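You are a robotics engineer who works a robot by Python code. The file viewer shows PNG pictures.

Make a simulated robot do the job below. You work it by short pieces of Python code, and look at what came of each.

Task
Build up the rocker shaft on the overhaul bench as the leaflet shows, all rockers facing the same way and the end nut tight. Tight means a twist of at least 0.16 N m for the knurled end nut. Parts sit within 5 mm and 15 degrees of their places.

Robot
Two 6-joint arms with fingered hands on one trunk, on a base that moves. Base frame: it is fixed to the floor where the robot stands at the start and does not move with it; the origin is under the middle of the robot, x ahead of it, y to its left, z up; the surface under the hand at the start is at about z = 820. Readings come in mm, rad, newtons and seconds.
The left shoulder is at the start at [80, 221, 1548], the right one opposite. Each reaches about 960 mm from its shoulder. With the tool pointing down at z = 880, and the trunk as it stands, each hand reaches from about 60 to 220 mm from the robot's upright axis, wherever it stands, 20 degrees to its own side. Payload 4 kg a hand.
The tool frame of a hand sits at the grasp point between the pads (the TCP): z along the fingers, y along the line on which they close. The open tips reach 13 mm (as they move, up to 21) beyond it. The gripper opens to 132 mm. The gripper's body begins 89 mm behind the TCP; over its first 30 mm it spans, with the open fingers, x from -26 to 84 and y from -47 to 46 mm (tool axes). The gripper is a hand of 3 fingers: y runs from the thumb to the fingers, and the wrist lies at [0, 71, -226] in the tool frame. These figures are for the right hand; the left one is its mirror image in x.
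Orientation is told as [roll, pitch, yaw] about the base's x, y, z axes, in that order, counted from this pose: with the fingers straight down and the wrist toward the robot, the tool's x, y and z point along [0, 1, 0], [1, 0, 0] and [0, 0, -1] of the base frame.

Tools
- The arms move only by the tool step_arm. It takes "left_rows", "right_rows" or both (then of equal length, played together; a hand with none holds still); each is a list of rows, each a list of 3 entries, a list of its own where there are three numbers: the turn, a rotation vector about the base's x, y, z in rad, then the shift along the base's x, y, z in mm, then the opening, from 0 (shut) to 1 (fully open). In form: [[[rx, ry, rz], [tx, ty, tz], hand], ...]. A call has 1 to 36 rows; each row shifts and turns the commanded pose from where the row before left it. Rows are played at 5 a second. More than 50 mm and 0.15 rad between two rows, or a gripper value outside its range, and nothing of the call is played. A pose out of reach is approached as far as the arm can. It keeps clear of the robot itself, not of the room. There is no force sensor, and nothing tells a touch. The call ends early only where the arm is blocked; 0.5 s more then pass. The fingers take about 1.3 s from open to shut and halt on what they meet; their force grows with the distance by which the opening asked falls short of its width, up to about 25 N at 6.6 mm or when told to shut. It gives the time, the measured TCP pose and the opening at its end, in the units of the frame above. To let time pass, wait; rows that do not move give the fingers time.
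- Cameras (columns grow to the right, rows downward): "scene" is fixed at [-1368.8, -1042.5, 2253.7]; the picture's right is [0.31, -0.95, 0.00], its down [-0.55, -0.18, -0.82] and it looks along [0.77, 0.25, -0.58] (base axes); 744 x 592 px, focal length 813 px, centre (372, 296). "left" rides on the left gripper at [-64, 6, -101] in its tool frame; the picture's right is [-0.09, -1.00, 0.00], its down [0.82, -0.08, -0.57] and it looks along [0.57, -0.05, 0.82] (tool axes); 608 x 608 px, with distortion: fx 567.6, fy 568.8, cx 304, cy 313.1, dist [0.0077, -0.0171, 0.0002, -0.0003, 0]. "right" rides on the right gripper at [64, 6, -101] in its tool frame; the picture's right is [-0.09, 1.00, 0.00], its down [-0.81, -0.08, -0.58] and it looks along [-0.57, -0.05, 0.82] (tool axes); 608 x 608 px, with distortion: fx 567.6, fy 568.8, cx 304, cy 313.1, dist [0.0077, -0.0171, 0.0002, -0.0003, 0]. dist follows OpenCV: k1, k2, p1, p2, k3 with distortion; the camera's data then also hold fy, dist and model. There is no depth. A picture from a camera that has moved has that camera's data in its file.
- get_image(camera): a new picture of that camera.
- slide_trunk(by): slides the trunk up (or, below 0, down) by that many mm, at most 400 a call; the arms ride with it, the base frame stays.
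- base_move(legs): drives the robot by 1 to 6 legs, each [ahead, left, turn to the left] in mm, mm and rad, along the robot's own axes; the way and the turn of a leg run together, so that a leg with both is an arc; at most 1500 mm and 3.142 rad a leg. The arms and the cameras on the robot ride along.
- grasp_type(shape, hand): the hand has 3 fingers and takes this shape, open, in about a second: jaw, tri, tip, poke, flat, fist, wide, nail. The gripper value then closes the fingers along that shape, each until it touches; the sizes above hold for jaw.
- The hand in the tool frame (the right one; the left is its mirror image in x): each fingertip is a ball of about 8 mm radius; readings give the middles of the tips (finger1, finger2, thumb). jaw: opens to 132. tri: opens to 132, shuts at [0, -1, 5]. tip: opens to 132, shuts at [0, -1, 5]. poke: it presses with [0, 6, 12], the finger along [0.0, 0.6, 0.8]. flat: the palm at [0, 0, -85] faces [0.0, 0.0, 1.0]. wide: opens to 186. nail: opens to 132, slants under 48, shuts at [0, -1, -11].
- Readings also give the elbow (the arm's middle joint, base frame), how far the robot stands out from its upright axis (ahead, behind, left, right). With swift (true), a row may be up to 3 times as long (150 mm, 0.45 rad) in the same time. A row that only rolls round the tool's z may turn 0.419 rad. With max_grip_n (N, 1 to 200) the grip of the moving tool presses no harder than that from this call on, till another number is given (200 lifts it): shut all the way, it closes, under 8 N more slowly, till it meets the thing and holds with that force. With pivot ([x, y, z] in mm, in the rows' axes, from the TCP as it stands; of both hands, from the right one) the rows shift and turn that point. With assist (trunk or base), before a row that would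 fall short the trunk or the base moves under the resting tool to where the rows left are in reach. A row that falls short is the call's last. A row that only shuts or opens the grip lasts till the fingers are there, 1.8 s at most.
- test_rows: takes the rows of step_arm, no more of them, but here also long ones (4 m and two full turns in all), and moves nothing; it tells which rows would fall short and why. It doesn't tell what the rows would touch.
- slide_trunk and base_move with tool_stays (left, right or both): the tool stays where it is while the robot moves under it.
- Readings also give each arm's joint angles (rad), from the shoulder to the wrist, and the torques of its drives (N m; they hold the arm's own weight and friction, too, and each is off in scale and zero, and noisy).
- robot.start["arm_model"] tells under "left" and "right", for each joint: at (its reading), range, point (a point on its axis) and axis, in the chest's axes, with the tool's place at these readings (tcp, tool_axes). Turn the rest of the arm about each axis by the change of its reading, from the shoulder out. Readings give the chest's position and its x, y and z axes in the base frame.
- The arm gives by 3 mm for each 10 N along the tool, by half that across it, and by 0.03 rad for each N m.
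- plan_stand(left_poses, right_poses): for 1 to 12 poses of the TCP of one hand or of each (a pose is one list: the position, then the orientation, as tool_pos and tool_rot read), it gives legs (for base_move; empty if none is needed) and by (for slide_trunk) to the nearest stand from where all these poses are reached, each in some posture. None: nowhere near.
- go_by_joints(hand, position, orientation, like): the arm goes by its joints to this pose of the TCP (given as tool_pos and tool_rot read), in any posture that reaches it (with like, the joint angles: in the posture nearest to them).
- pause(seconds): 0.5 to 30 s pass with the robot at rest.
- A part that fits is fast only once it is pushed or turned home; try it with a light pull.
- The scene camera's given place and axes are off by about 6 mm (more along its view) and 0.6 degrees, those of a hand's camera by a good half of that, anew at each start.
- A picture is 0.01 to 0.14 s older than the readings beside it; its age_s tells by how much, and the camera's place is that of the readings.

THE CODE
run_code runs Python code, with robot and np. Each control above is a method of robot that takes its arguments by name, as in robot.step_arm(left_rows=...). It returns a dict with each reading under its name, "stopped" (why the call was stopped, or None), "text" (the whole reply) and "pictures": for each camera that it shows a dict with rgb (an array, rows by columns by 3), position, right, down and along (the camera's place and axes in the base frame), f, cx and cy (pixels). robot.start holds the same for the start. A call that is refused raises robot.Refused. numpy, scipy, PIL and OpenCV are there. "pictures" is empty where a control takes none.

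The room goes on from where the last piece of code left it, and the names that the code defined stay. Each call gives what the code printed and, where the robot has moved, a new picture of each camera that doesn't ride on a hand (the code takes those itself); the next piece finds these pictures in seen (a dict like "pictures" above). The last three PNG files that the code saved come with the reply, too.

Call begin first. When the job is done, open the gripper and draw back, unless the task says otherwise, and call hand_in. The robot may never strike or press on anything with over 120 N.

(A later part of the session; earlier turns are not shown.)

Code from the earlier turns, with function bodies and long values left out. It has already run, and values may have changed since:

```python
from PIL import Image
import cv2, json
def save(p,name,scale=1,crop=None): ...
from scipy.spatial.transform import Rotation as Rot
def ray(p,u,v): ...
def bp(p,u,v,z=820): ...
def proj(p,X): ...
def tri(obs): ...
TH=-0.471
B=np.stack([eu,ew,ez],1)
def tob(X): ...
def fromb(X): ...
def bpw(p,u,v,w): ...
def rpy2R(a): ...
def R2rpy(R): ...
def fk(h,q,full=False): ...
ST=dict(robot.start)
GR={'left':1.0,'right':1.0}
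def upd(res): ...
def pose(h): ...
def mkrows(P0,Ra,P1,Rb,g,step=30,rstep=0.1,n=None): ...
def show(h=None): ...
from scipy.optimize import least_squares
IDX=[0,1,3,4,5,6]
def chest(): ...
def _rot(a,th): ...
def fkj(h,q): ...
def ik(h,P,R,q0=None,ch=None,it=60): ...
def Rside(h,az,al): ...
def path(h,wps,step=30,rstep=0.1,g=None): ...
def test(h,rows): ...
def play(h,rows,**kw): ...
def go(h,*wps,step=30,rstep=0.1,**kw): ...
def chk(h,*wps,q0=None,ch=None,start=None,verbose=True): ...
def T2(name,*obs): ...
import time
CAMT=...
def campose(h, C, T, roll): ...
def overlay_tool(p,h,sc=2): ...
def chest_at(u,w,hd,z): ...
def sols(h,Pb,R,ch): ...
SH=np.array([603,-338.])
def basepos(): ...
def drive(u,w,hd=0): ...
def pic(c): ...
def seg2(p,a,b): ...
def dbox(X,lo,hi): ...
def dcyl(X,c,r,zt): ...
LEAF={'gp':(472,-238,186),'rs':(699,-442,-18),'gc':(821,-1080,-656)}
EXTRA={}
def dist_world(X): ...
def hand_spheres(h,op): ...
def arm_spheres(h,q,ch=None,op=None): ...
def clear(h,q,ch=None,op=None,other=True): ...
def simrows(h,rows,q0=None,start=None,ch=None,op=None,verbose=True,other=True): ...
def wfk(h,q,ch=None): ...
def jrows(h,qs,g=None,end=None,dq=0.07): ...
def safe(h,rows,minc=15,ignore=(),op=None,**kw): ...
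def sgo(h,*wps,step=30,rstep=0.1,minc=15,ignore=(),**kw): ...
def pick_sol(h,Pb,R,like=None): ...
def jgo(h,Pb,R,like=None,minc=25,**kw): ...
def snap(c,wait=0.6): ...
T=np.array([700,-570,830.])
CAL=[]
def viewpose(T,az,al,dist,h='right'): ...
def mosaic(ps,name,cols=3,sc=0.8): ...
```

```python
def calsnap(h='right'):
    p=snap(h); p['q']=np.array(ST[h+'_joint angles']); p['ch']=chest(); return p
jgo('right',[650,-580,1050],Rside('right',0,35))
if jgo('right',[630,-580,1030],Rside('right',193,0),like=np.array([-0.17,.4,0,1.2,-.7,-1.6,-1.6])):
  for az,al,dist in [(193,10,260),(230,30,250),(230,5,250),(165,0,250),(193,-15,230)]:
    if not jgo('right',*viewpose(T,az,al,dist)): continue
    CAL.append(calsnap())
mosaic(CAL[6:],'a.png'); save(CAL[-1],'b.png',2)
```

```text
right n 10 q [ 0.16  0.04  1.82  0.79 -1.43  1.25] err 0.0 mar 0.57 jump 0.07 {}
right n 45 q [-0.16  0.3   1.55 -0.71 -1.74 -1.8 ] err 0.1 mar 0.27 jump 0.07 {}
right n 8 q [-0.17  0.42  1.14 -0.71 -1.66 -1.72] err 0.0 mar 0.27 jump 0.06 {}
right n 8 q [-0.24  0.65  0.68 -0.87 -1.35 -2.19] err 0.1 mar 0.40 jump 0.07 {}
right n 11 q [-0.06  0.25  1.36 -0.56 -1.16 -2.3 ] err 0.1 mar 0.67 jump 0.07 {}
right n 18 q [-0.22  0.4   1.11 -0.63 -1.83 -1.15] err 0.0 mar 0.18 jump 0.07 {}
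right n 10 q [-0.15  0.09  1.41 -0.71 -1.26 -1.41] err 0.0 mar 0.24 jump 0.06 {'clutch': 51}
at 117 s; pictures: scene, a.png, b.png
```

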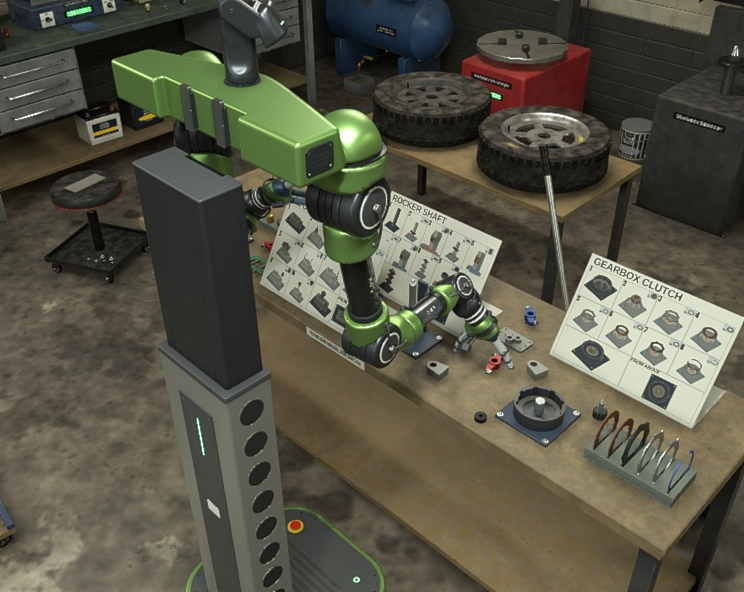

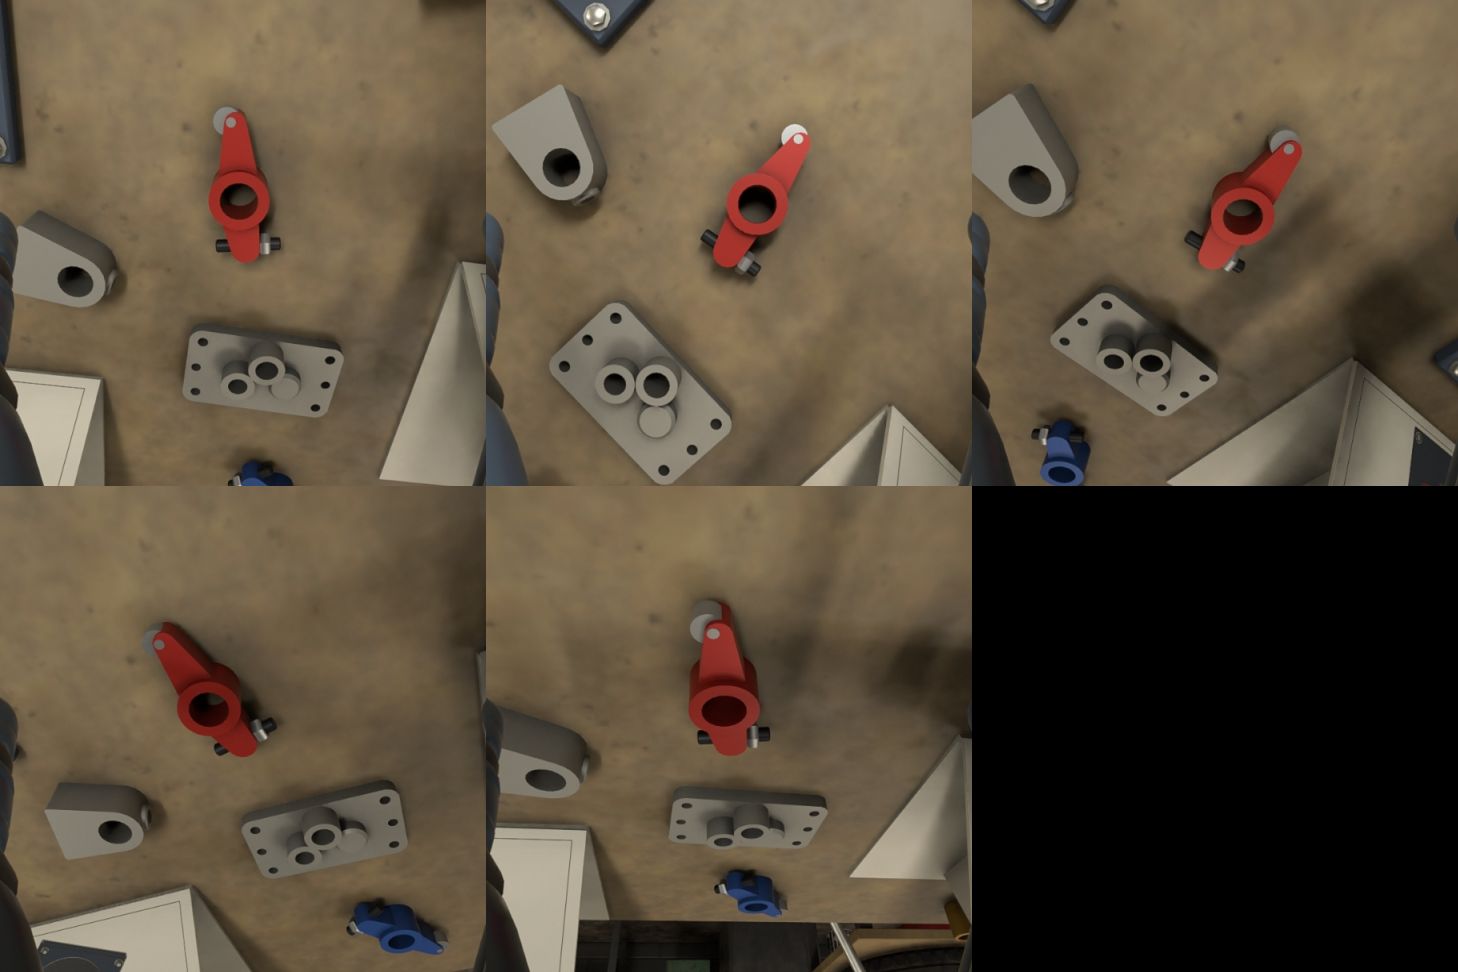

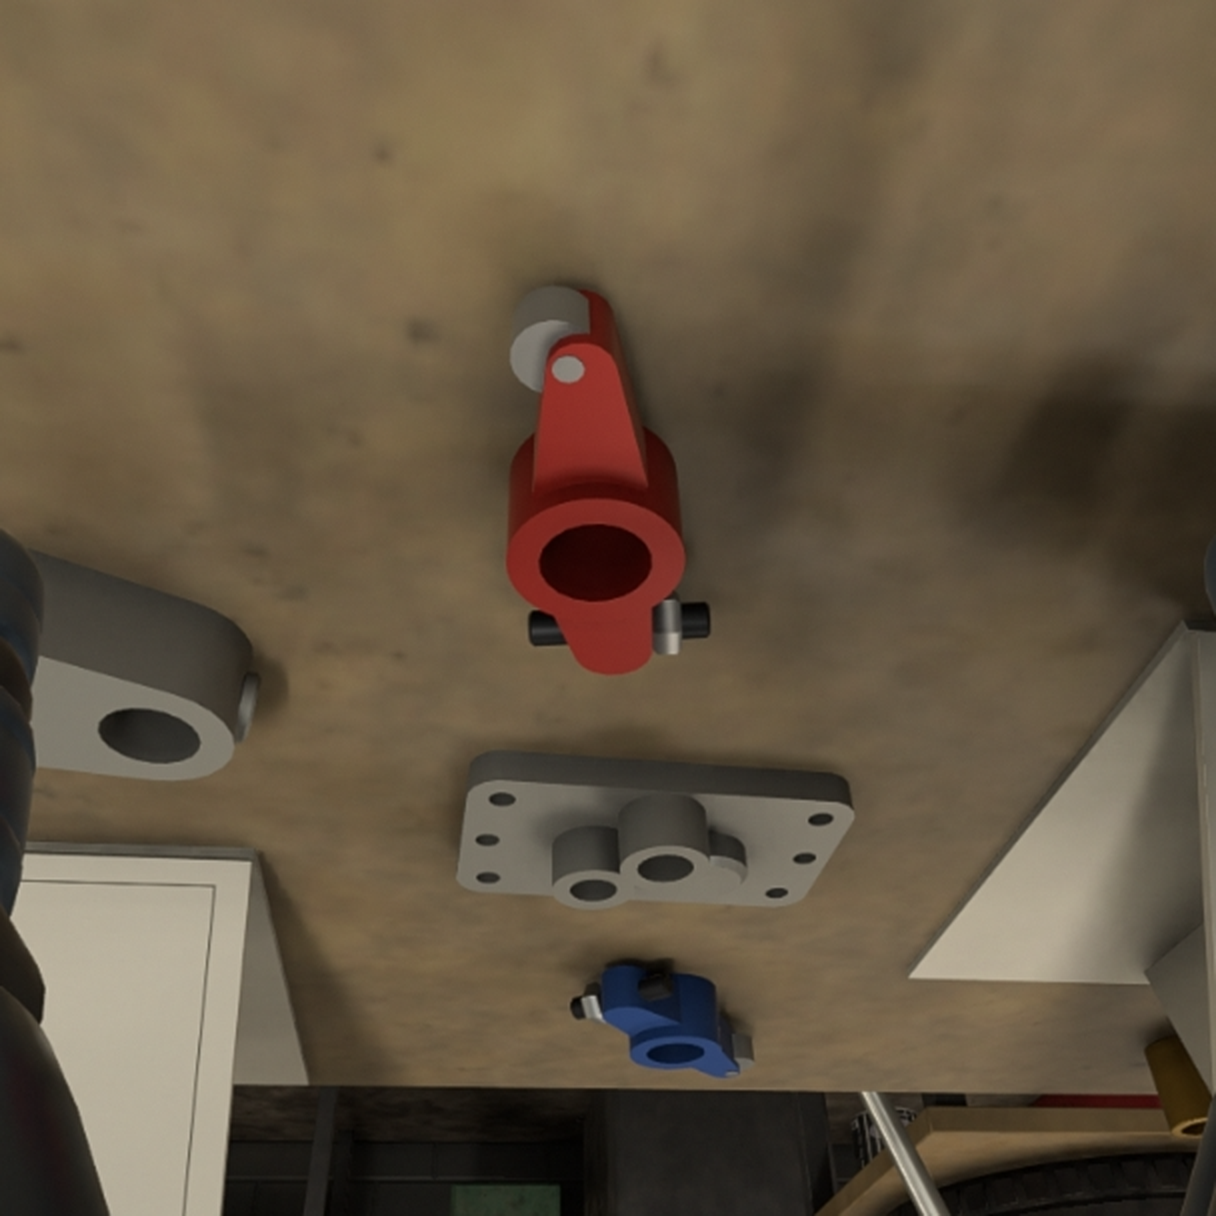

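```python
from scipy.ndimage import map_coordinates, gaussian_filter
NOM={'right':np.array([64,6,-101.]),'left':np.array([-64,6,-101.])}
def orth(M):
    U,S,Vt=np.linalg.svd(M); return U@Vt
def camR(p): return orth(np.stack([p['right'],p['down'],p['along']],1))
# nominal mount rotation: mean over the views
MR={'right':orth(sum(p['R'].T@camR(p) for p in CAL)),'left':CAMT['left'][1]}
print('mount pos mean',np.mean([p['R'].T@(p['position']-p['P']) for p in CAL],0),'sd',np.std([p['R'].T@(p['position']-p['P']) for p in CAL],0))
print('rot sd',np.std([Rot.from_matrix(MR['right'].T@p['R'].T@camR(p)).as_rotvec() for p in CAL],0)*1000)
MOUNT={'right':np.zeros(6),'left':np.zeros(6)}
def toolpose(p):
    h=p['cam']; Rc=camR(p)@MR[h].T
    R=orth(Rc+p['R']); P=0.5*(p['P']+np.array(p['position'])-R@NOM[h]); return P,R
def cam(p,mount=None,d=None):
    h=p['cam']; m=MOUNT[h] if mount is None else mount
    if 'tp' not in p: p['tp']=toolpose(p)
    P,R=p['tp']
    if d is None: d=p.get('d')
    if d is not None: P=P+d[:3]; R=Rot.from_rotvec(d[3:]/1000).as_matrix()@R
    Rc=R@Rot.from_rotvec(m[3:]/1000).as_matrix()@MR[h]; C=P+R@(NOM[h]+m[:3])
    return dict(position=C,right=Rc[:,0],down=Rc[:,1],along=Rc[:,2],f=p['f'],fy=p['fy'],cx=p['cx'],cy=p['cy'],dist=p['dist'])
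def circ(c,r,n=36,Rm=None):
    a=np.linspace(0,2*np.pi,n,endpoint=False); L=np.stack([np.cos(a)*r,np.sin(a)*r,0*a],1)
    if Rm is not None: L=L@Rm.T
    return L+c
def pb(c,Xb): return proj(c,np.atleast_2d(Xb)@B.T)
def sm(p):
    if 'sm' not in p: p['sm']=np.stack([gaussian_filter(np.sqrt(np.asarray(p['rgb'])[...,k].astype(float)),0.7) for k in range(3)],2)
    return p['sm']
def samp(p,uv):
    I=sm(p); return np.stack([map_coordinates(I[...,k],[uv[...,1],uv[...,0]],order=1,mode='nearest') for k in range(3)],-1)
def normals(uv):
    t=np.roll(uv,-1,0)-np.roll(uv,1,0); n=np.stack([t[:,1],-t[:,0]],1); n/=np.linalg.norm(n,axis=1)[:,None]
    if np.mean(((uv-uv.mean(0))*n).sum(1))<0: n=-n
    return n
def coarse(p,uv,n,rng,sign=1):
    g=np.arange(-rng,rng+0.1,1.0); S=np.stack(np.meshgrid(g,g),-1).reshape(-1,2)
    U=uv[None]+S[:,None]; d=samp(p,U+1.5*n)-samp(p,U-1.5*n)
    sc=(np.clip(sign*d.sum(-1),-4,4) if sign else np.clip(np.linalg.norm(d,axis=-1),0,2)).mean(1); k=sc.argmax(); return S[k],sc[k]
def edges(p,uv,n,rng,sign=1,thr=0.25):
    s_=np.arange(-rng-1,rng+1.01,0.25); U=uv[:,None]+n[:,None]*s_[None,:,None]
    I=samp(p,U)**2; d=I[:,4:]-I[:,:-4]; s2=s_[2:-2]
    g=sign*d.sum(-1)/1.7 if sign else np.linalg.norm(d,axis=-1)
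    k=g.argmax(1); off=np.zeros(len(uv)); ok=np.zeros(len(uv),bool)
    for i in range(len(uv)):
        if 1<k[i]<len(s2)-2 and g[i,k[i]]>thr*10:
            a=max(k[i]-5,0); w=np.clip(g[i,a:k[i]+6]-0.6*g[i,k[i]],0,None); off[i]=(w*s2[a:k[i]+6]).sum()/w.sum(); ok[i]=True
    E=uv+n*off[:,None]; ok&=(E>3).all(1)&(E<604).all(1)
    return E,ok
F=[]
for (u,v,z,r_,sg) in [(136,83,828,3.2,1),(134,114,828,3.2,1),(139,145,828,3.2,1),(260,74,828,3.2,1),(264,105,828,3.2,1),(263,137,828,3.2,1),(220,102,841,6,1),(197,131,843,7,1),(388,188,843,10,1),(259,292,839,10,1),(278,352,835,2.5,-1)]:
    F.append(list(tob(bp(cam(CAL[0]),u/0.8,v/0.8,z)))+[r_,sg])
F=np.array(F)
def detect(ps,F,rng):
    obs=[]
    for i,p in enumerate(ps):
        c=cam(p)
        for j,f in enumerate(F):
            uv=pb(c,circ(f[:3],f[3],24))
            if (uv<12).any() or (uv>596).any(): continue
            n=normals(uv)
            if rng: 
                sh,sc=coarse(p,uv,n,rng,f[4]); uv=uv+sh
                if sc<2: continue
            E,ok=edges(p,uv,n,2.5,f[4])
            if ok.sum()>16: obs.append((i,j,E,n,ok))
    return obs
def ba(ps,F,obs,h,fitmount=True,fixF=False,sp=0.5,sr=1.5):
    nF=len(F); x0=np.r_[MOUNT[h],F[:,:4].ravel(),np.concatenate([p.get('d',np.zeros(6)) for p in ps])]
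    m0=MOUNT[h].copy(); F0=F[:,:4].copy()
    def res(x):
        m=x[:6]; Fx=x[6:6+4*nF].reshape(-1,4); D=x[6+4*nF:].reshape(-1,6)
        cs=[cam(p,m,d) for p,d in zip(ps,D)]; out=[]
        for i,j,E,n,ok in obs:
            out.append((((pb(cs[i],circ(Fx[j,:3],Fx[j,3],24))-E)*n).sum(1))[ok]/0.6)
        out.append((D/[sp,sp,sp,sr,sr,sr]).ravel()); out.append(m/[3.5,3.5,3.5,6,6,6] if fitmount else (m-m0)*100)
        out.append(((Fx-F0)*(20 if fixF else 0.02)).ravel())
        return np.concatenate(out)
    o=least_squares(res,x0,loss='soft_l1',max_nfev=15,x_scale=1.0)
    x=o.x; MOUNT[h]=x[:6]; F[:,:4]=x[6:6+4*nF].reshape(-1,4)
    for p,d in zip(ps,x[6+4*nF:].reshape(-1,6)): p['d']=d
    cov=np.linalg.inv(o.jac.T@o.jac)
    print('nobs',len(obs),'rms px',0.6*np.sqrt(np.mean(o.fun[:-(6*len(ps)+6+4*nF)]**2)),'mount',MOUNT[h],'sd',np.sqrt(np.diag(cov))[:6])
t0=time.time()
obs=detect(CAL,F,11); ba(CAL,F,obs,'right'); obs=detect(CAL,F,3); ba(CAL,F,obs,'right')
print(F); print(np.array([p['d'] for p in CAL])); print(time.time()-t0)
```

```text
mount pos mean [  64.15    5.92 -100.92] sd [0.98 0.98 0.78]
rot sd [0.94 0.98 1.73]
nobs 115 rms px 0.13781768326692384 mount [ 0.22 -0.97 -2.57 -1.83 -1.86  3.52] sd [1.04 0.29 1.55 0.98 0.66 2.01]
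nobs 117 rms px 0.12750422588592775 mount [ 0.21 -0.97 -2.57 -1.87 -1.81  3.61] sd [1.04 0.29 1.55 0.97 0.65 2.  ]
[[ 818.47 -505.42  828.52    3.25    1.  ]
 [ 797.48 -502.73  828.49    3.11    1.  ]
 [ 776.34 -504.08  828.53    3.25    1.  ]
 [ 815.77 -589.68  828.49    3.26    1.  ]
 [ 794.67 -591.01  828.46    3.12    1.  ]
 [ 773.66 -588.33  828.47    3.27    1.  ]
 [ 795.56 -562.53  841.55    6.19    1.  ]
 [ 778.52 -546.32  843.54    7.15    1.  ]
 [ 730.57 -663.82  843.49   10.09    1.  ]
 [ 671.01 -577.47  841.52   10.12    1.  ]
 [ 631.86 -586.51  837.92    2.42   -1.  ]]
[[ 0.09  0.37 -0.16  0.17  0.61 -0.41]
 [ 0.4   0.43  0.55  0.51  0.08 -0.3 ]
 [ 0.16  0.06  0.01  0.66 -0.25 -0.13]
 [ 0.26 -0.37 -0.3  -0.35 -0.76 -1.07]
 [-0.04 -0.61 -0.6  -0.28  0.16 -0.14]
 [-0.1  -0.43 -0.22 -0.25 -0.25  0.84]
 [-0.02  0.41  0.31 -0.31 -0.01 -0.12]
 [-0.35  0.67 -0.11  0.    0.35  0.24]
 [ 0.42 -0.19  0.05  0.25  0.49 -0.2 ]
 [-0.49 -0.08  0.16 -0.12  0.05 -0.11]
 [-0.42 -0.13  0.29 -0.51 -0.04  0.55]]
28.595486879348755
at 117 s; pictures: none, as the robot has not moved
```

```python
def grip(h,g,**kw):
    GR[h]=g; return upd(robot.step_arm(**{h+'_rows':[[[0,0,0],[0,0,0],float(g)]]},**kw))
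TIP=[]
for g in [0.75,0.6,0.45,0.3,0.15]:
    grip('right',g); p=snap('right'); p['tips']=np.array(ST['right_fingertips']); TIP.append(p); print(g,ST['right_opening'],p['tips'].tolist())
def toolcam(h,m=None):
    m=MOUNT[h] if m is None else m; Rc=Rot.from_rotvec(m[3:]/1000).as_matrix()@MR[h]
    return dict(position=NOM[h]+m[:3],right=Rc[:,0],down=Rc[:,1],along=Rc[:,2],f=567.6,fy=568.8,cx=304,cy=313.1,dist=np.array([0.0077,-0.0171,0.0002,-0.0003,0]))
def sphere_sil(c,X,r,n=48):
    v=X-c['position']; d=np.linalg.norm(v); v/=d; a=np.cross(v,c['down']); a/=np.linalg.norm(a); b=np.cross(v,a)
    return proj(c,circ(X-v*r*r/d,r*np.sqrt(1-r*r/d/d),n,np.stack([a,b,v],1)))
def draw(p,curves,name=None,sc=2,crop=None,pts=None):
    im=np.ascontiguousarray(p['rgb']).astype('uint8'); x0=y0=0
    if crop is not None:
        x0,y0,x1,y1=[int(v) for v in crop]; im=np.pad(im,((300,300),(300,300),(0,0)))[y0+300:y1+300,x0+300:x1+300]
    im=cv2.resize(im,None,fx=sc,fy=sc,interpolation=cv2.INTER_CUBIC)
    for k,uv in enumerate(curves):
        col=[(0,255,0),(255,255,0),(0,255,255),(255,0,255)][k%4]
        cv2.polylines(im,[np.round((((uv-[x0,y0])+0.5)*sc-0.5)*16).astype(np.int32)],True,col,1,cv2.LINE_AA,4)
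    if pts is not None:
        for uv in pts: cv2.circle(im,tuple(np.round(((uv-[x0,y0])+0.5)*sc-0.5).astype(int).tolist()),2,(255,255,255),-1)
    if name: Image.fromarray(im).save(name)
    return im
c=toolcam('right')
mosaic([draw(p,[sphere_sil(c,t,8) for t in p['tips']],crop=(0,150,608,400)) for p in TIP],'a.png',1,1)
```

```text
0.75 98.7 [[10.9, 56.8, 4.9], [-11.7, 57.0, 5.2], [0.2, -58.0, 3.5]]
0.6 80.9 [[12.1, 47.2, 6.2], [-12.2, 47.5, 5.7], [-0.4, -48.1, 4.2]]
0.45 59.3 [[12.0, 37.5, 4.4], [-11.6, 37.8, 5.5], [0.3, -37.7, 3.6]]
0.3 39.4 [[11.7, 27.9, 5.1], [-12.4, 27.3, 5.0], [0.0, -28.6, 4.8]]
0.15 19.7 [[12.0, 18.0, 4.9], [-12.1, 18.8, 4.7], [-0.3, -18.3, 4.8]]
at 126 s; pictures: scene
```

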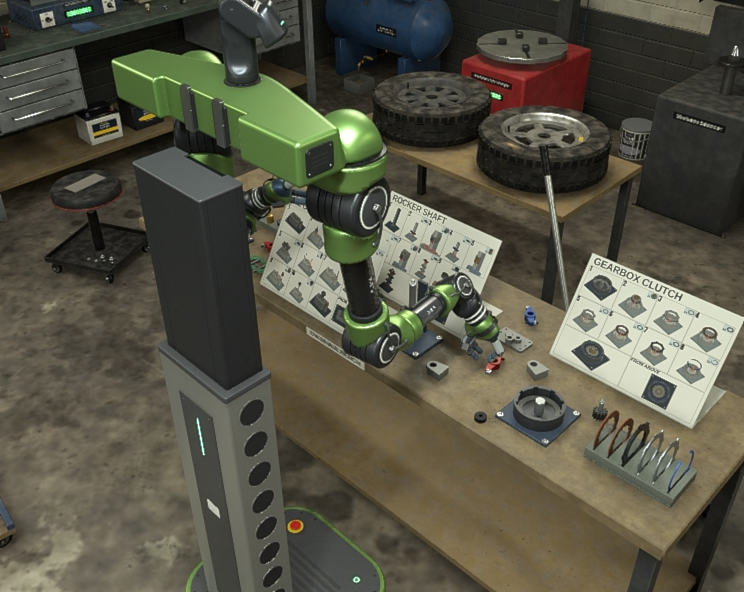

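View /workdir/runs/start0/a.png

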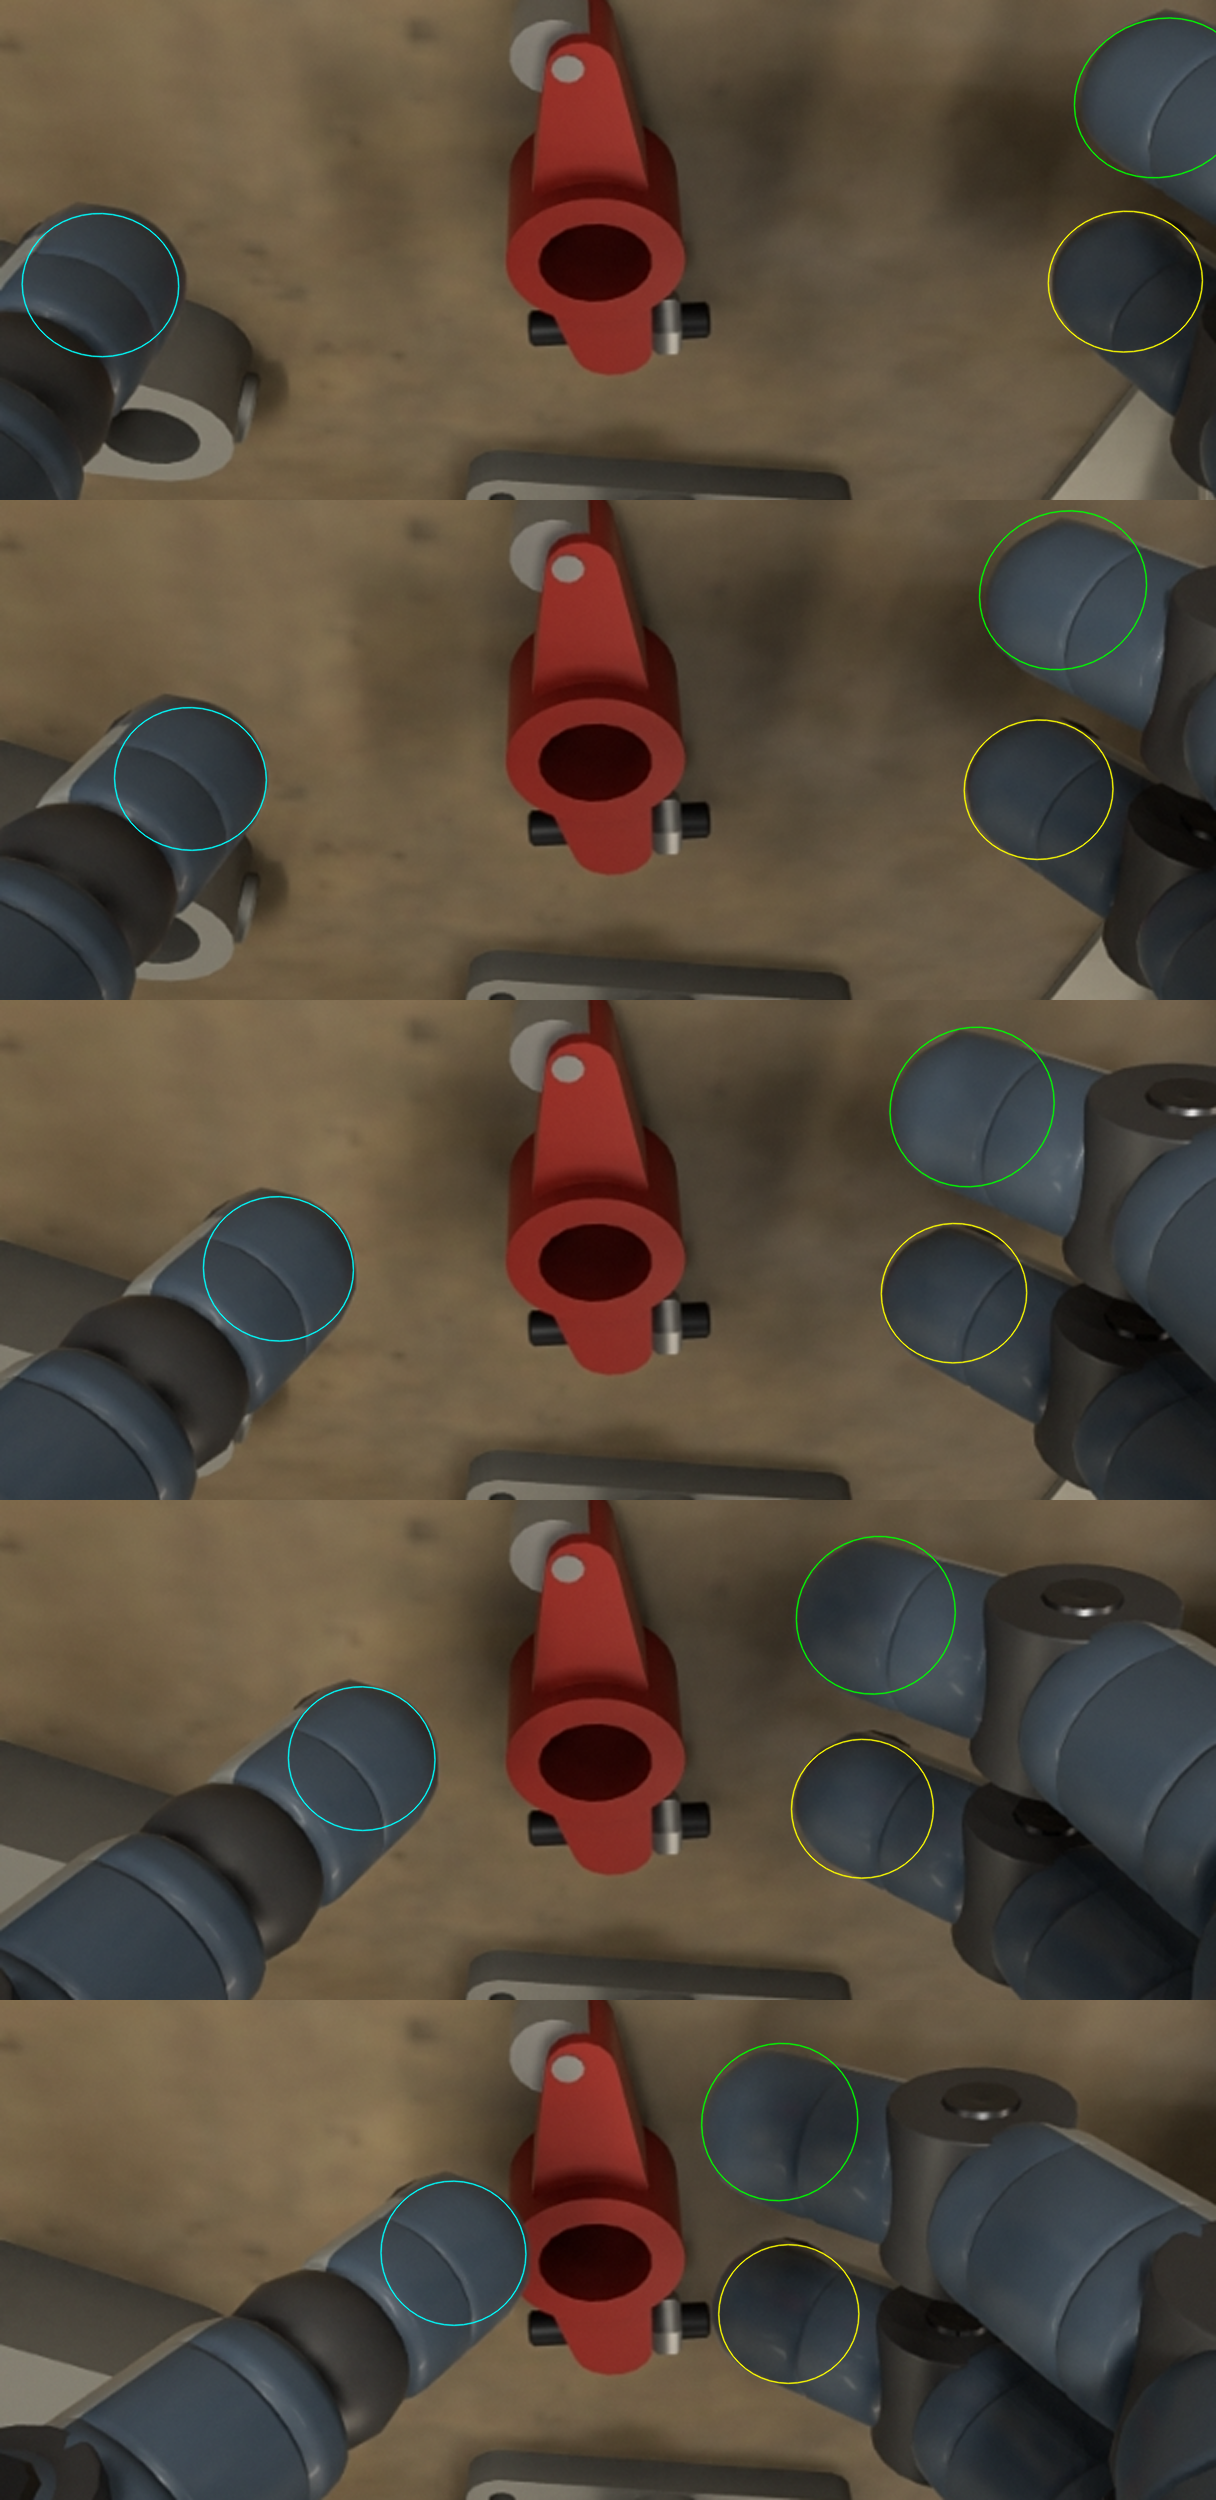

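```python
c=cam(CAL[5]); O=F[9,:3].copy()
pts={n:tob(bp(c,(u-.5)/2,(v-.5)/2,837.5))-O for n,(u,v) in dict(l1=(640,882),l2=(704,1022),r1=(751,855),r2=(764,1010),tip=(733,1010),pin=(744,1013),stip=(617,618),a1=(575,625),a2=(597,720),b1=(657,595),b2=(711,698),end=(742,1039),send=(605,576)).items()}
dd=pts['tip']-pts['stip']; az=np.arctan2(dd[1],dd[0]); print('az',np.degrees(az))
def Rz(a): return Rot.from_euler('z',a).as_matrix()
for n,v in pts.items(): print(n,Rz(-az)@v)
grip('right',1.0)
JV=[]
sgo('right',([600,-570,1000],None))
for Pb,az_,al in [([590,-480,1060],225,0),([603,-368,1090],270,-15),([603,-368,1055],270,-15),([603,-400,1080],270,0),([600,-350,1100],250,15),([590,-345,1070],200,-15),([585,-338,1060],180,-30)]:
    if jgo('right',Pb,Rside('right',az_,al),minc=18): JV.append(calsnap())
mosaic(JV,'a.png',4,0.65)
```

```text
az -167.92901749238476
l1 [ 14.16 -10.18  -4.02]
l2 [40.12 -6.43 -4.02]
r1 [14.91  9.42 -4.02]
r2 [40.87  4.02 -4.02]
tip [39.47 -1.07 -4.02]
pin [40.46  0.59 -4.02]
stip [-30.44  -1.07  -4.02]
a1 [-31.35  -8.38  -4.02]
a2 [-14.59  -9.38  -4.02]
b1 [-32.26   6.65  -4.02]
b2 [-12.71  10.5   -4.02]
end [44.62 -1.   -4.02]
send [-37.95  -1.    -4.02]
right n 4 q [-0.18  0.05  1.75 -0.69 -1.53 -1.58] err 0.0 mar 0.48 jump 0.09 {}
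right n 9 q [-0.37  0.18  1.79 -0.63 -1.63 -2.14] err 0.0 mar 0.37 jump 0.07 {}
right n 10 q [-0.38  0.19  1.85 -0.06 -1.31 -2.67] err 0.0 mar 0.33 jump 0.06 {}
right n 3 q [-0.38  0.16  1.79 -0.06 -1.21 -2.66] err 0.0 mar 0.34 jump 0.05 {'post': 49}
right n 4 q [-0.44  0.21  1.82 -0.28 -1.39 -2.74] err 0.0 mar 0.26 jump 0.07 {'post': 57}
right n 8 q [-0.65  0.44  1.52 -0.71 -1.68 -2.42] err 0.0 mar 0.31 jump 0.06 {}
right n 16 q [-0.65  0.28  1.67 -0.77 -1.85 -1.43] err 0.0 mar 0.16 jump 0.07 {'gp': 35}
right n 9 q [-0.76  0.24  1.63 -0.89 -1.93 -0.92] err 0.0 mar 0.08 jump 0.06 {'gp': 19}
at 148 s; pictures: scene, a.png
```

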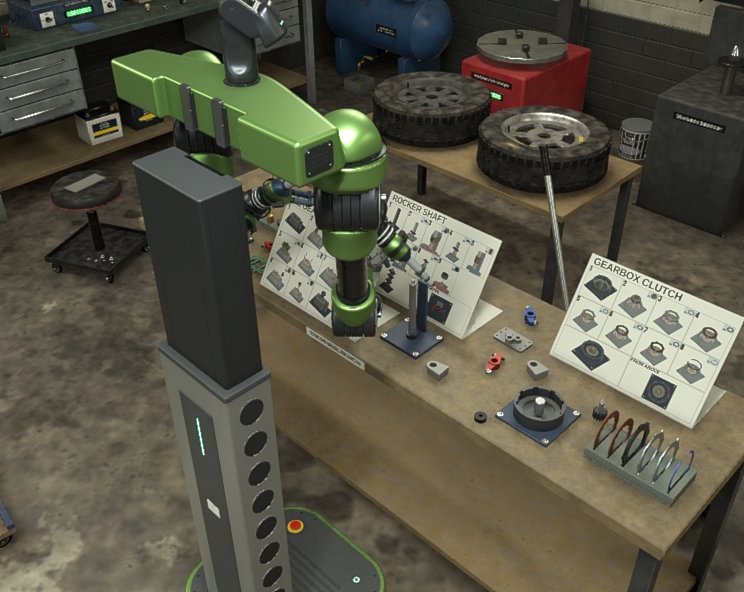

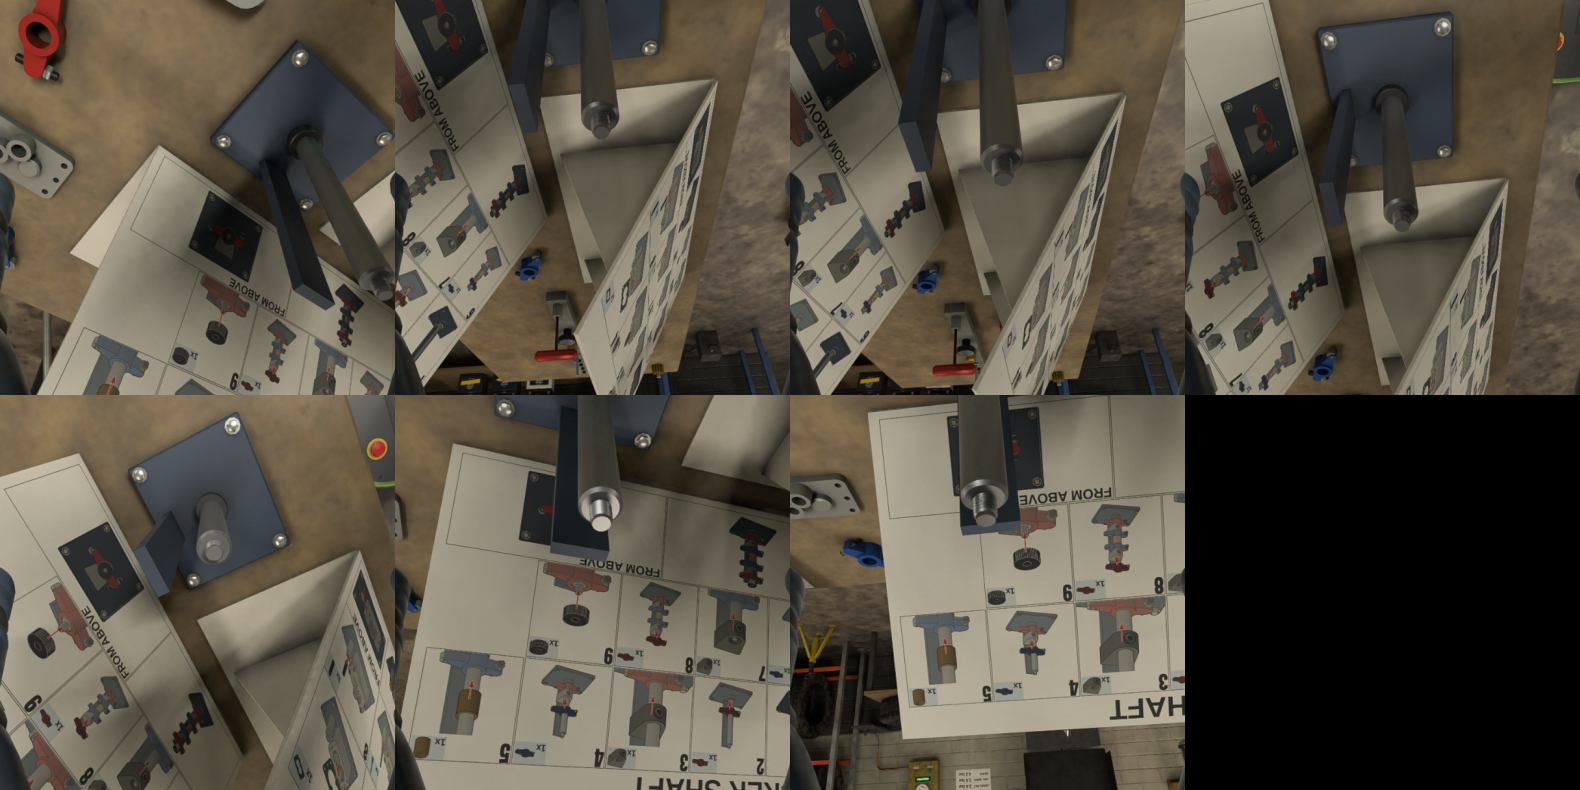

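```python
ob=[(JV[1],(603-395)/.65,131/.65),(JV[2],(1003-790)/.65,178/.65),(JV[3],(1403-1185)/.65,225/.65),(JV[4],215/.65,(554-395)/.65),(JV[5],(602-395)/.65,(523-395)/.65),(JV[6],(986-790)/.65,(520-395)/.65)]
X,e=tri([(cam(p),u,v) for p,u,v in ob]); X=tob(X); print(X,e)
ims=[]
for p,u,v in ob:
    ims.append(draw(p,[],crop=(u-60,v-70,u+60,v+50),sc=4))
mosaic(ims,'a.png',3,1)
ims=[]
for p,u,v in ob:
    c=cam(p); ims.append(draw(p,[pb(c,circ(X,4.2)),pb(c,circ(X-[0,0,12],9.5))],crop=(u-60,v-70,u+60,v+50),sc=4))
mosaic(ims,'b.png',3,1)
```

```text
[ 598.93 -338.   1025.48] [array([-2.6,  2.8]), array([-1.1,  0.8]), array([-0.1,  1.2]), array([ 0.9, -3.8]), array([ 0. , -0.8]), array([-0.4, -2.4])]
at 148 s; pictures: a.png, b.png
```

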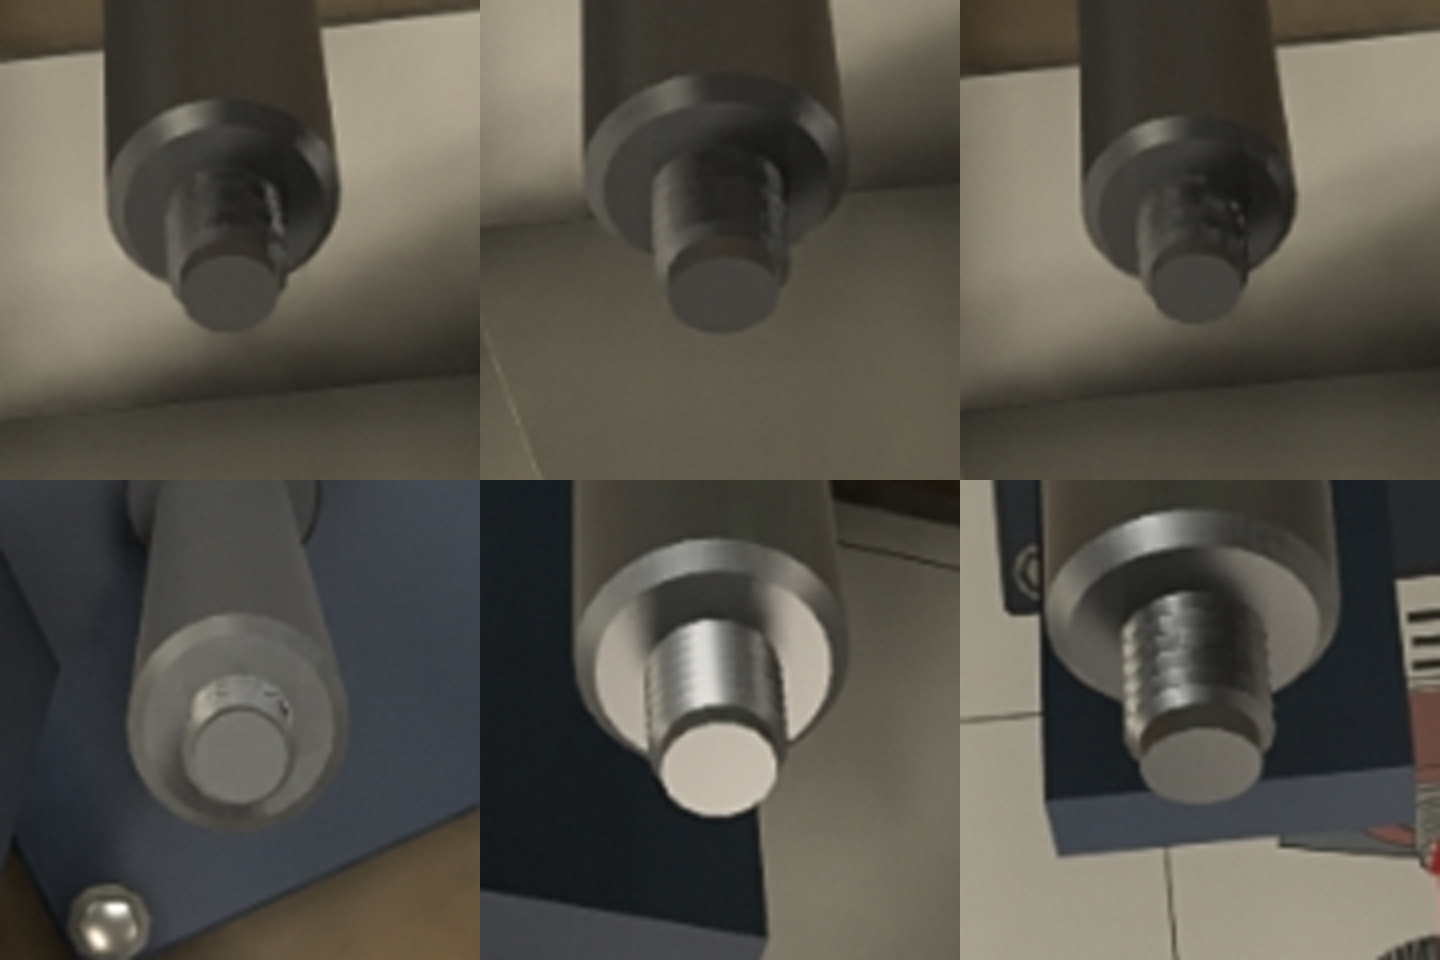

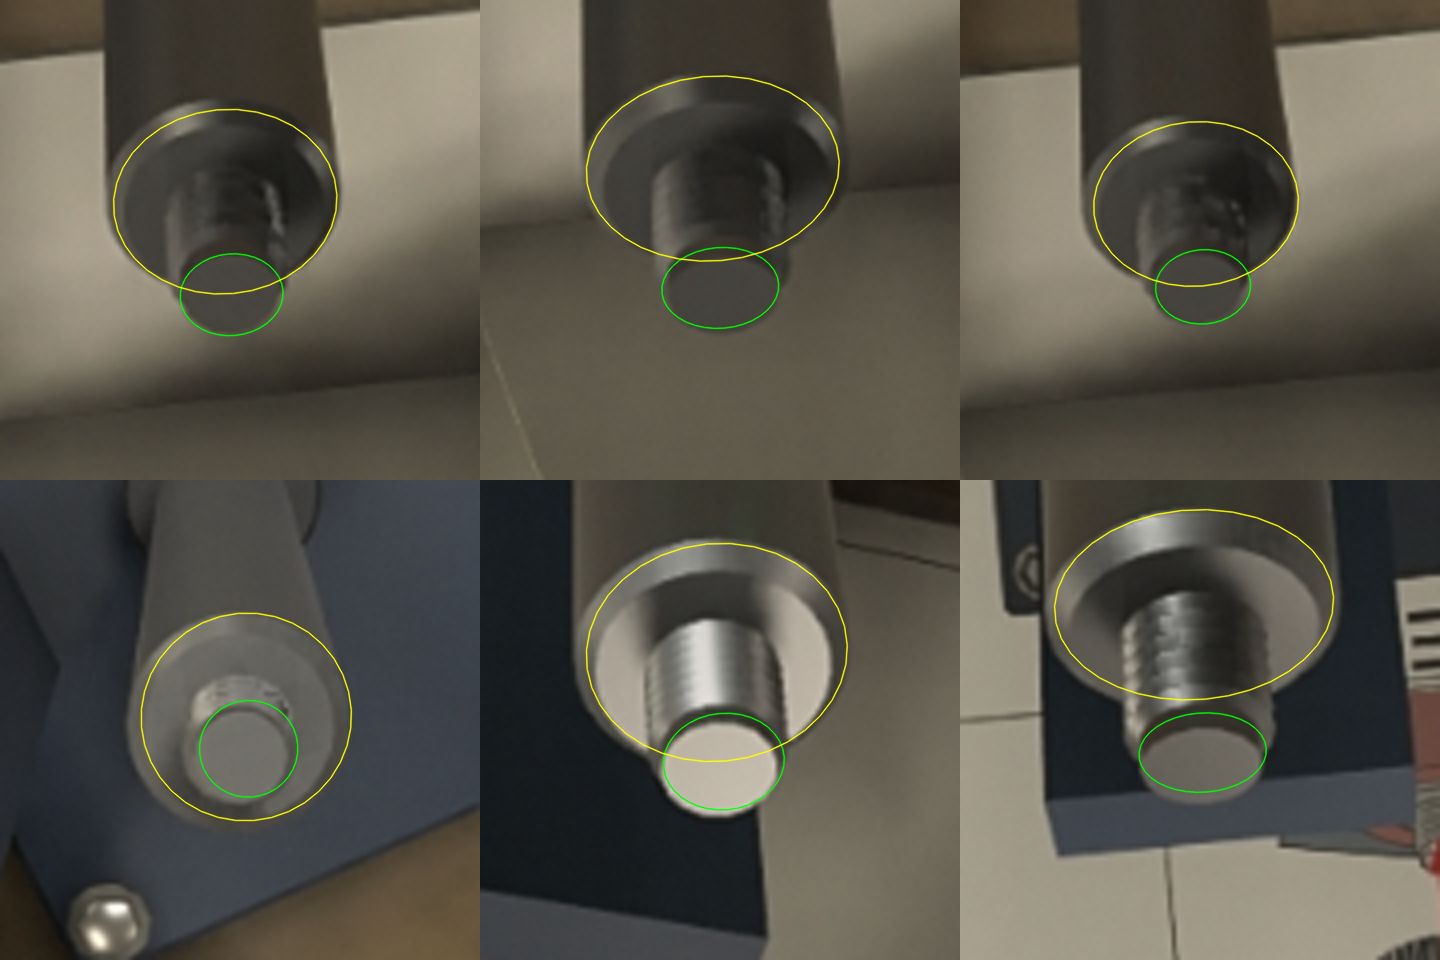

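```python
def M(p,ox,oy,u,v): return (cam(p),(u-ox)/.65,(v-oy)/.65)
for n,ob in dict(pl_fr=[M(JV[3],1185,0,1452,12),M(JV[4],0,395,238,412),M(JV[0],0,0,299,41)],pl_br=[M(JV[3],1185,0,1318,27),M(JV[4],0,395,129,471),M(JV[0],0,0,210,138)],pl_fl=[M(JV[3],1185,0,1452,159),M(JV[4],0,395,289,545)],
     post_fr=[M(JV[5],395,395,551,541),M(JV[2],790,0,913,122)],post_fl=[M(JV[5],395,395,609,550),M(JV[2],790,0,931,170)],post_br=[M(JV[5],395,395,551,553),M(JV[2],790,0,899,124)]).items():
    X,e=tri(ob); print(n,tob(X),e)
def L(a,b,n,m=0.08):
    a=np.array(a,float);b=np.array(b,float); t=np.linspace(m,1-m,n)[:,None]; return a+(b-a)*t,np.tile((b-a)/np.linalg.norm(b-a),(n,1))
def ARC(c,r,a0,a1,n):
    a=a0+(a1-a0)*(np.arange(n)+0.5)/n; return np.array(c,float)+r*np.stack([np.cos(a),np.sin(a),0*a],1),np.stack([-np.sin(a),np.cos(a),0*a],1)
def SIL(c,r,z0,z1,C,n,sides=(1,-1)):
    d=C[:2]-np.array(c[:2]); D=np.linalg.norm(d); a=np.arctan2(d[1],d[0]); b=np.arccos(min(r/D,1))
    return [L([c[0]+r*np.cos(a+s_*b),c[1]+r*np.sin(a+s_*b),z0],[c[0]+r*np.cos(a+s_*b),c[1]+r*np.sin(a+s_*b),z1],n) for s_ in sides]
def cat(Ls): return np.vstack([l[0] for l in Ls]),np.vstack([l[1] for l in Ls])
def cylhit(X,C,c,r,z0,z1):
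    # does the segment X->C pass through the vertical cylinder
    d=C-X; f=X[:,:2]-np.array(c[:2]); a=(d[:,:2]**2).sum(1)+1e-9; b=(f*d[:,:2]).sum(1); cc=(f*f).sum(1)-r*r
    disc=b*b-a*cc; sq=np.sqrt(np.maximum(disc,0)); t0=(-b-sq)/a; t1=(-b+sq)/a
    dz=np.where(abs(d[:,2])<1e-6,1e-6,d[:,2]); ta=(z0-X[:,2])/dz; tb=(z1-X[:,2])/dz
    lo=np.maximum(np.maximum(t0,np.minimum(ta,tb)),1e-4); hi=np.minimum(np.minimum(t1,np.maximum(ta,tb)),1)
    return (disc>0)&(hi>lo)
def boxhit(X,C,lo,hi):
    d=C-X; d=np.where(abs(d)<1e-6,1e-6,d); a=(np.array(lo)-X)/d; b=(np.array(hi)-X)/d
    return np.minimum(np.maximum(a,b).min(1),1)>np.maximum(np.minimum(a,b).max(1),1e-4)
def sphhit(X,C,S,r):
    d=C-X; t=np.clip(((S[None]-X[:,None])*d[:,None]).sum(2)/(d*d).sum(1)[:,None],0,1)
    return (np.linalg.norm(X[:,None]+t[...,None]*d[:,None]-S[None],axis=2)<r[None]).any(1)
JG=dict(u=599.,w=-338.,yaw=0.,zt=1025.5,Rs=9.9,rt=4.0,hch=12.5,pu0=35.,pu1=43.,pw=16.,zp=1008.,bu=60.,bu2=60.,bw=70.,zb=828.)
def jig_local(g,C,zlow=845):
    ac=np.arctan2(C[1],C[0]); Ls=[ARC([0,0,g['zt']],g['rt'],0,2*np.pi,20),ARC([0,0,g['zt']-g['hch']],g['Rs'],ac-1.5,ac+1.5,16)]
    Ls+=SIL([0,0],g['Rs'],zlow,g['zt']-g['hch'],C,20)
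    a,b,w_,z=g['pu0'],g['pu1'],g['pw'],g['zp']
    Ls+=[L([a,-w_,z],[a,w_,z],8),L([b,-w_,z],[b,w_,z],8),L([a,-w_,z],[b,-w_,z],3,.25),L([a,w_,z],[b,w_,z],3,.25)]
    Ls+=[L([x,y,860],[x,y,z],10) for x in (a,b) for y in (-w_,w_)]
    a,b,w_,z=-g['bu'],g['bu2'],g['bw'],g['zb']
    Ls+=[L([a,-w_,z],[a,w_,z],10),L([b,-w_,z],[b,w_,z],10),L([a,-w_,z],[b,-w_,z],10),L([a,w_,z],[b,w_,z],10)]
    X,T_=cat(Ls)
    vis=~cylhit(X,C,[0,0],g['Rs']-0.3,820,g['zt']-g['hch']-.3)&~boxhit(X,C,[g['pu0']+.2,-g['pw']+.2,820],[g['pu1']-.2,g['pw']-.2,g['zp']-.2])
    return X,T_,vis
def place(localfn,R,t,C):
    X,T_,vis=localfn(R.T@(C-t)); return X@R.T+t,T_@R.T,vis
def jig_model(g,C,zlow=845): return place(lambda c:jig_local(g,c,zlow),Rz(np.radians(g['yaw'])),np.array([g['u'],g['w'],0]),C)
def edges2(p,uv,n,rng,thr=6):
    s_=np.arange(-rng-1.5,rng+1.51,0.25); U=uv[:,None]+n[:,None]*s_[None,:,None]
    I=samp(p,U)**2; g=np.linalg.norm(I[:,4:]-I[:,:-4],axis=-1); s2=s_[2:-2]
    loc=np.zeros_like(g,bool); loc[:,1:-1]=(g[:,1:-1]>=g[:,:-2])&(g[:,1:-1]>=g[:,2:])
    sc=np.where(loc,np.minimum(g,30)*np.exp(-0.5*(s2/(rng*0.8))**2),0); k=sc.argmax(1); i=np.arange(len(uv))
    k=np.clip(k,2,len(s2)-3); a,b,c_=g[i,k-2],g[i,k],g[i,k+2]; den=a-2*b+c_
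    off=s2[k]+np.clip(np.where(den<-1e-6,0.25*(a-c_)/np.where(den<-1e-6,den,-1),0),-.3,.3)
    E=uv+n*off[:,None]; ok=(b>thr)&(sc[i,k]>0)&(E>3).all(1)&(E<604).all(1)
    return E,ok
def fit(ps,model,x0,sig,rngs=(8,4,2,1.5),fitd=True,sp=0.6,sr=1.5,mask=None,verbose=True,thr=6):
    # model(x,C,i)->X,T,vis in bench coords
    x0=np.array(x0,float); sig=np.array(sig,float); nx=len(x0)
    z=np.r_[x0,np.concatenate([p.get('d',np.zeros(6)) for p in ps])] if fitd else x0.copy()
    def cams(z): return [cam(p,None,z[nx+6*i:nx+6*i+6]) if fitd else cam(p) for i,p in enumerate(ps)]
    for rng in rngs:
        ob=[]
        for i,(p,c) in enumerate(zip(ps,cams(z))):
            C=tob(c['position']); X,T_,vis=model(z[:nx],C,i); uv=pb(c,X); t=pb(c,X+0.1*T_)-uv
            tn=np.linalg.norm(t,axis=1); n=np.stack([t[:,1],-t[:,0]],1)/np.maximum(tn,1e-9)[:,None]
            vis=vis&(uv>4).all(1)&(uv<603).all(1)&((X-C)@tob(c['along'])>20)
            if mask is not None: vis&=~mask(X,C,i)
            E,ok=edges2(p,np.clip(uv,0,607),n,rng,thr); ob.append((E,n,ok&vis))
        def res(z):
            out=[]
            for i,(c,(E,n,ok)) in enumerate(zip(cams(z),ob)):
                X=model(z[:nx],tob(c['position']),i)[0][ok]
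                r_=((pb(c,X)-E[ok])*n[ok]).sum(1)/0.5 if ok.any() else np.zeros(0); k=max(rng/2,1)
                out.append(np.sign(r_)*k*np.sqrt(np.log1p((r_/k)**2)))
            out.append((z[:nx]-x0)/sig)
            if fitd: out.append((z[nx:].reshape(-1,6)/[sp,sp,sp,sr,sr,sr]).ravel())
            return np.concatenate(out)
        o=least_squares(res,z,max_nfev=10,diff_step=None); z=o.x
    if fitd:
        for i,p in enumerate(ps): p['d']=z[nx+6*i:nx+6*i+6].copy()
    N=sum(k[2].sum() for k in ob); sd=np.sqrt(np.diag(np.linalg.inv(o.jac.T@o.jac)))[:nx]
    for p,k in zip(ps,ob): p['E']=k[0][k[2]]
    if verbose: print('fit n',N,'med px %.2f'%(0.5*np.median(abs(o.fun[:N]))),'x',z[:nx],'sd',sd)
    return z[:nx]
def dots(p,models,crop=None,sc=2,name=None):
    c=cam(p); C=tob(c['position']); im=draw(p,[],None,sc,crop); o=np.array([0,0]) if crop is None else np.array([int(crop[0]),int(crop[1])])
    for k,m in enumerate(models):
        X,T_,vis=m(C)
        for a,b in zip(pb(c,X[vis]-0.4*T_[vis]),pb(c,X[vis]+0.4*T_[vis])):
            if abs(a).max()>3000: continue
            f=lambda v:tuple(np.round((((v-o)+0.5)*sc-0.5)*16).astype(int).tolist())
            cv2.line(im,f(a),f(b),[(0,255,0),(255,255,0),(0,255,255),(255,0,255)][k%4],1,cv2.LINE_AA,4)
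    if name: Image.fromarray(im).save(name)
    return im
```

```text
pl_fr [ 540.85 -408.07  827.41] [array([0.1, 2.6]), array([-1.1, -0.8]), array([-0.3, -1.4])]
pl_br [ 660.   -406.32  820.75] [array([-0.5,  3.2]), array([ 0.5, -1.5]), array([-1.3, -0.8])]
pl_fl [ 541.58 -270.94  837.31] [array([-0.9,  0.2]), array([ 0.8, -0.6])]
post_fr [ 637.3  -354.25 1000.1 ] [array([0.7, 1.6]), array([ 1.1, -1.8])]
post_fl [ 636.22 -322.07  999.7 ] [array([0.2, 0.6]), array([ 0.3, -0.6])]
post_br [ 644.5  -353.34 1000.57] [array([-0.3, -0.7]), array([-0.5,  0.8])]
at 148 s; pictures: none, as the robot has not moved
```

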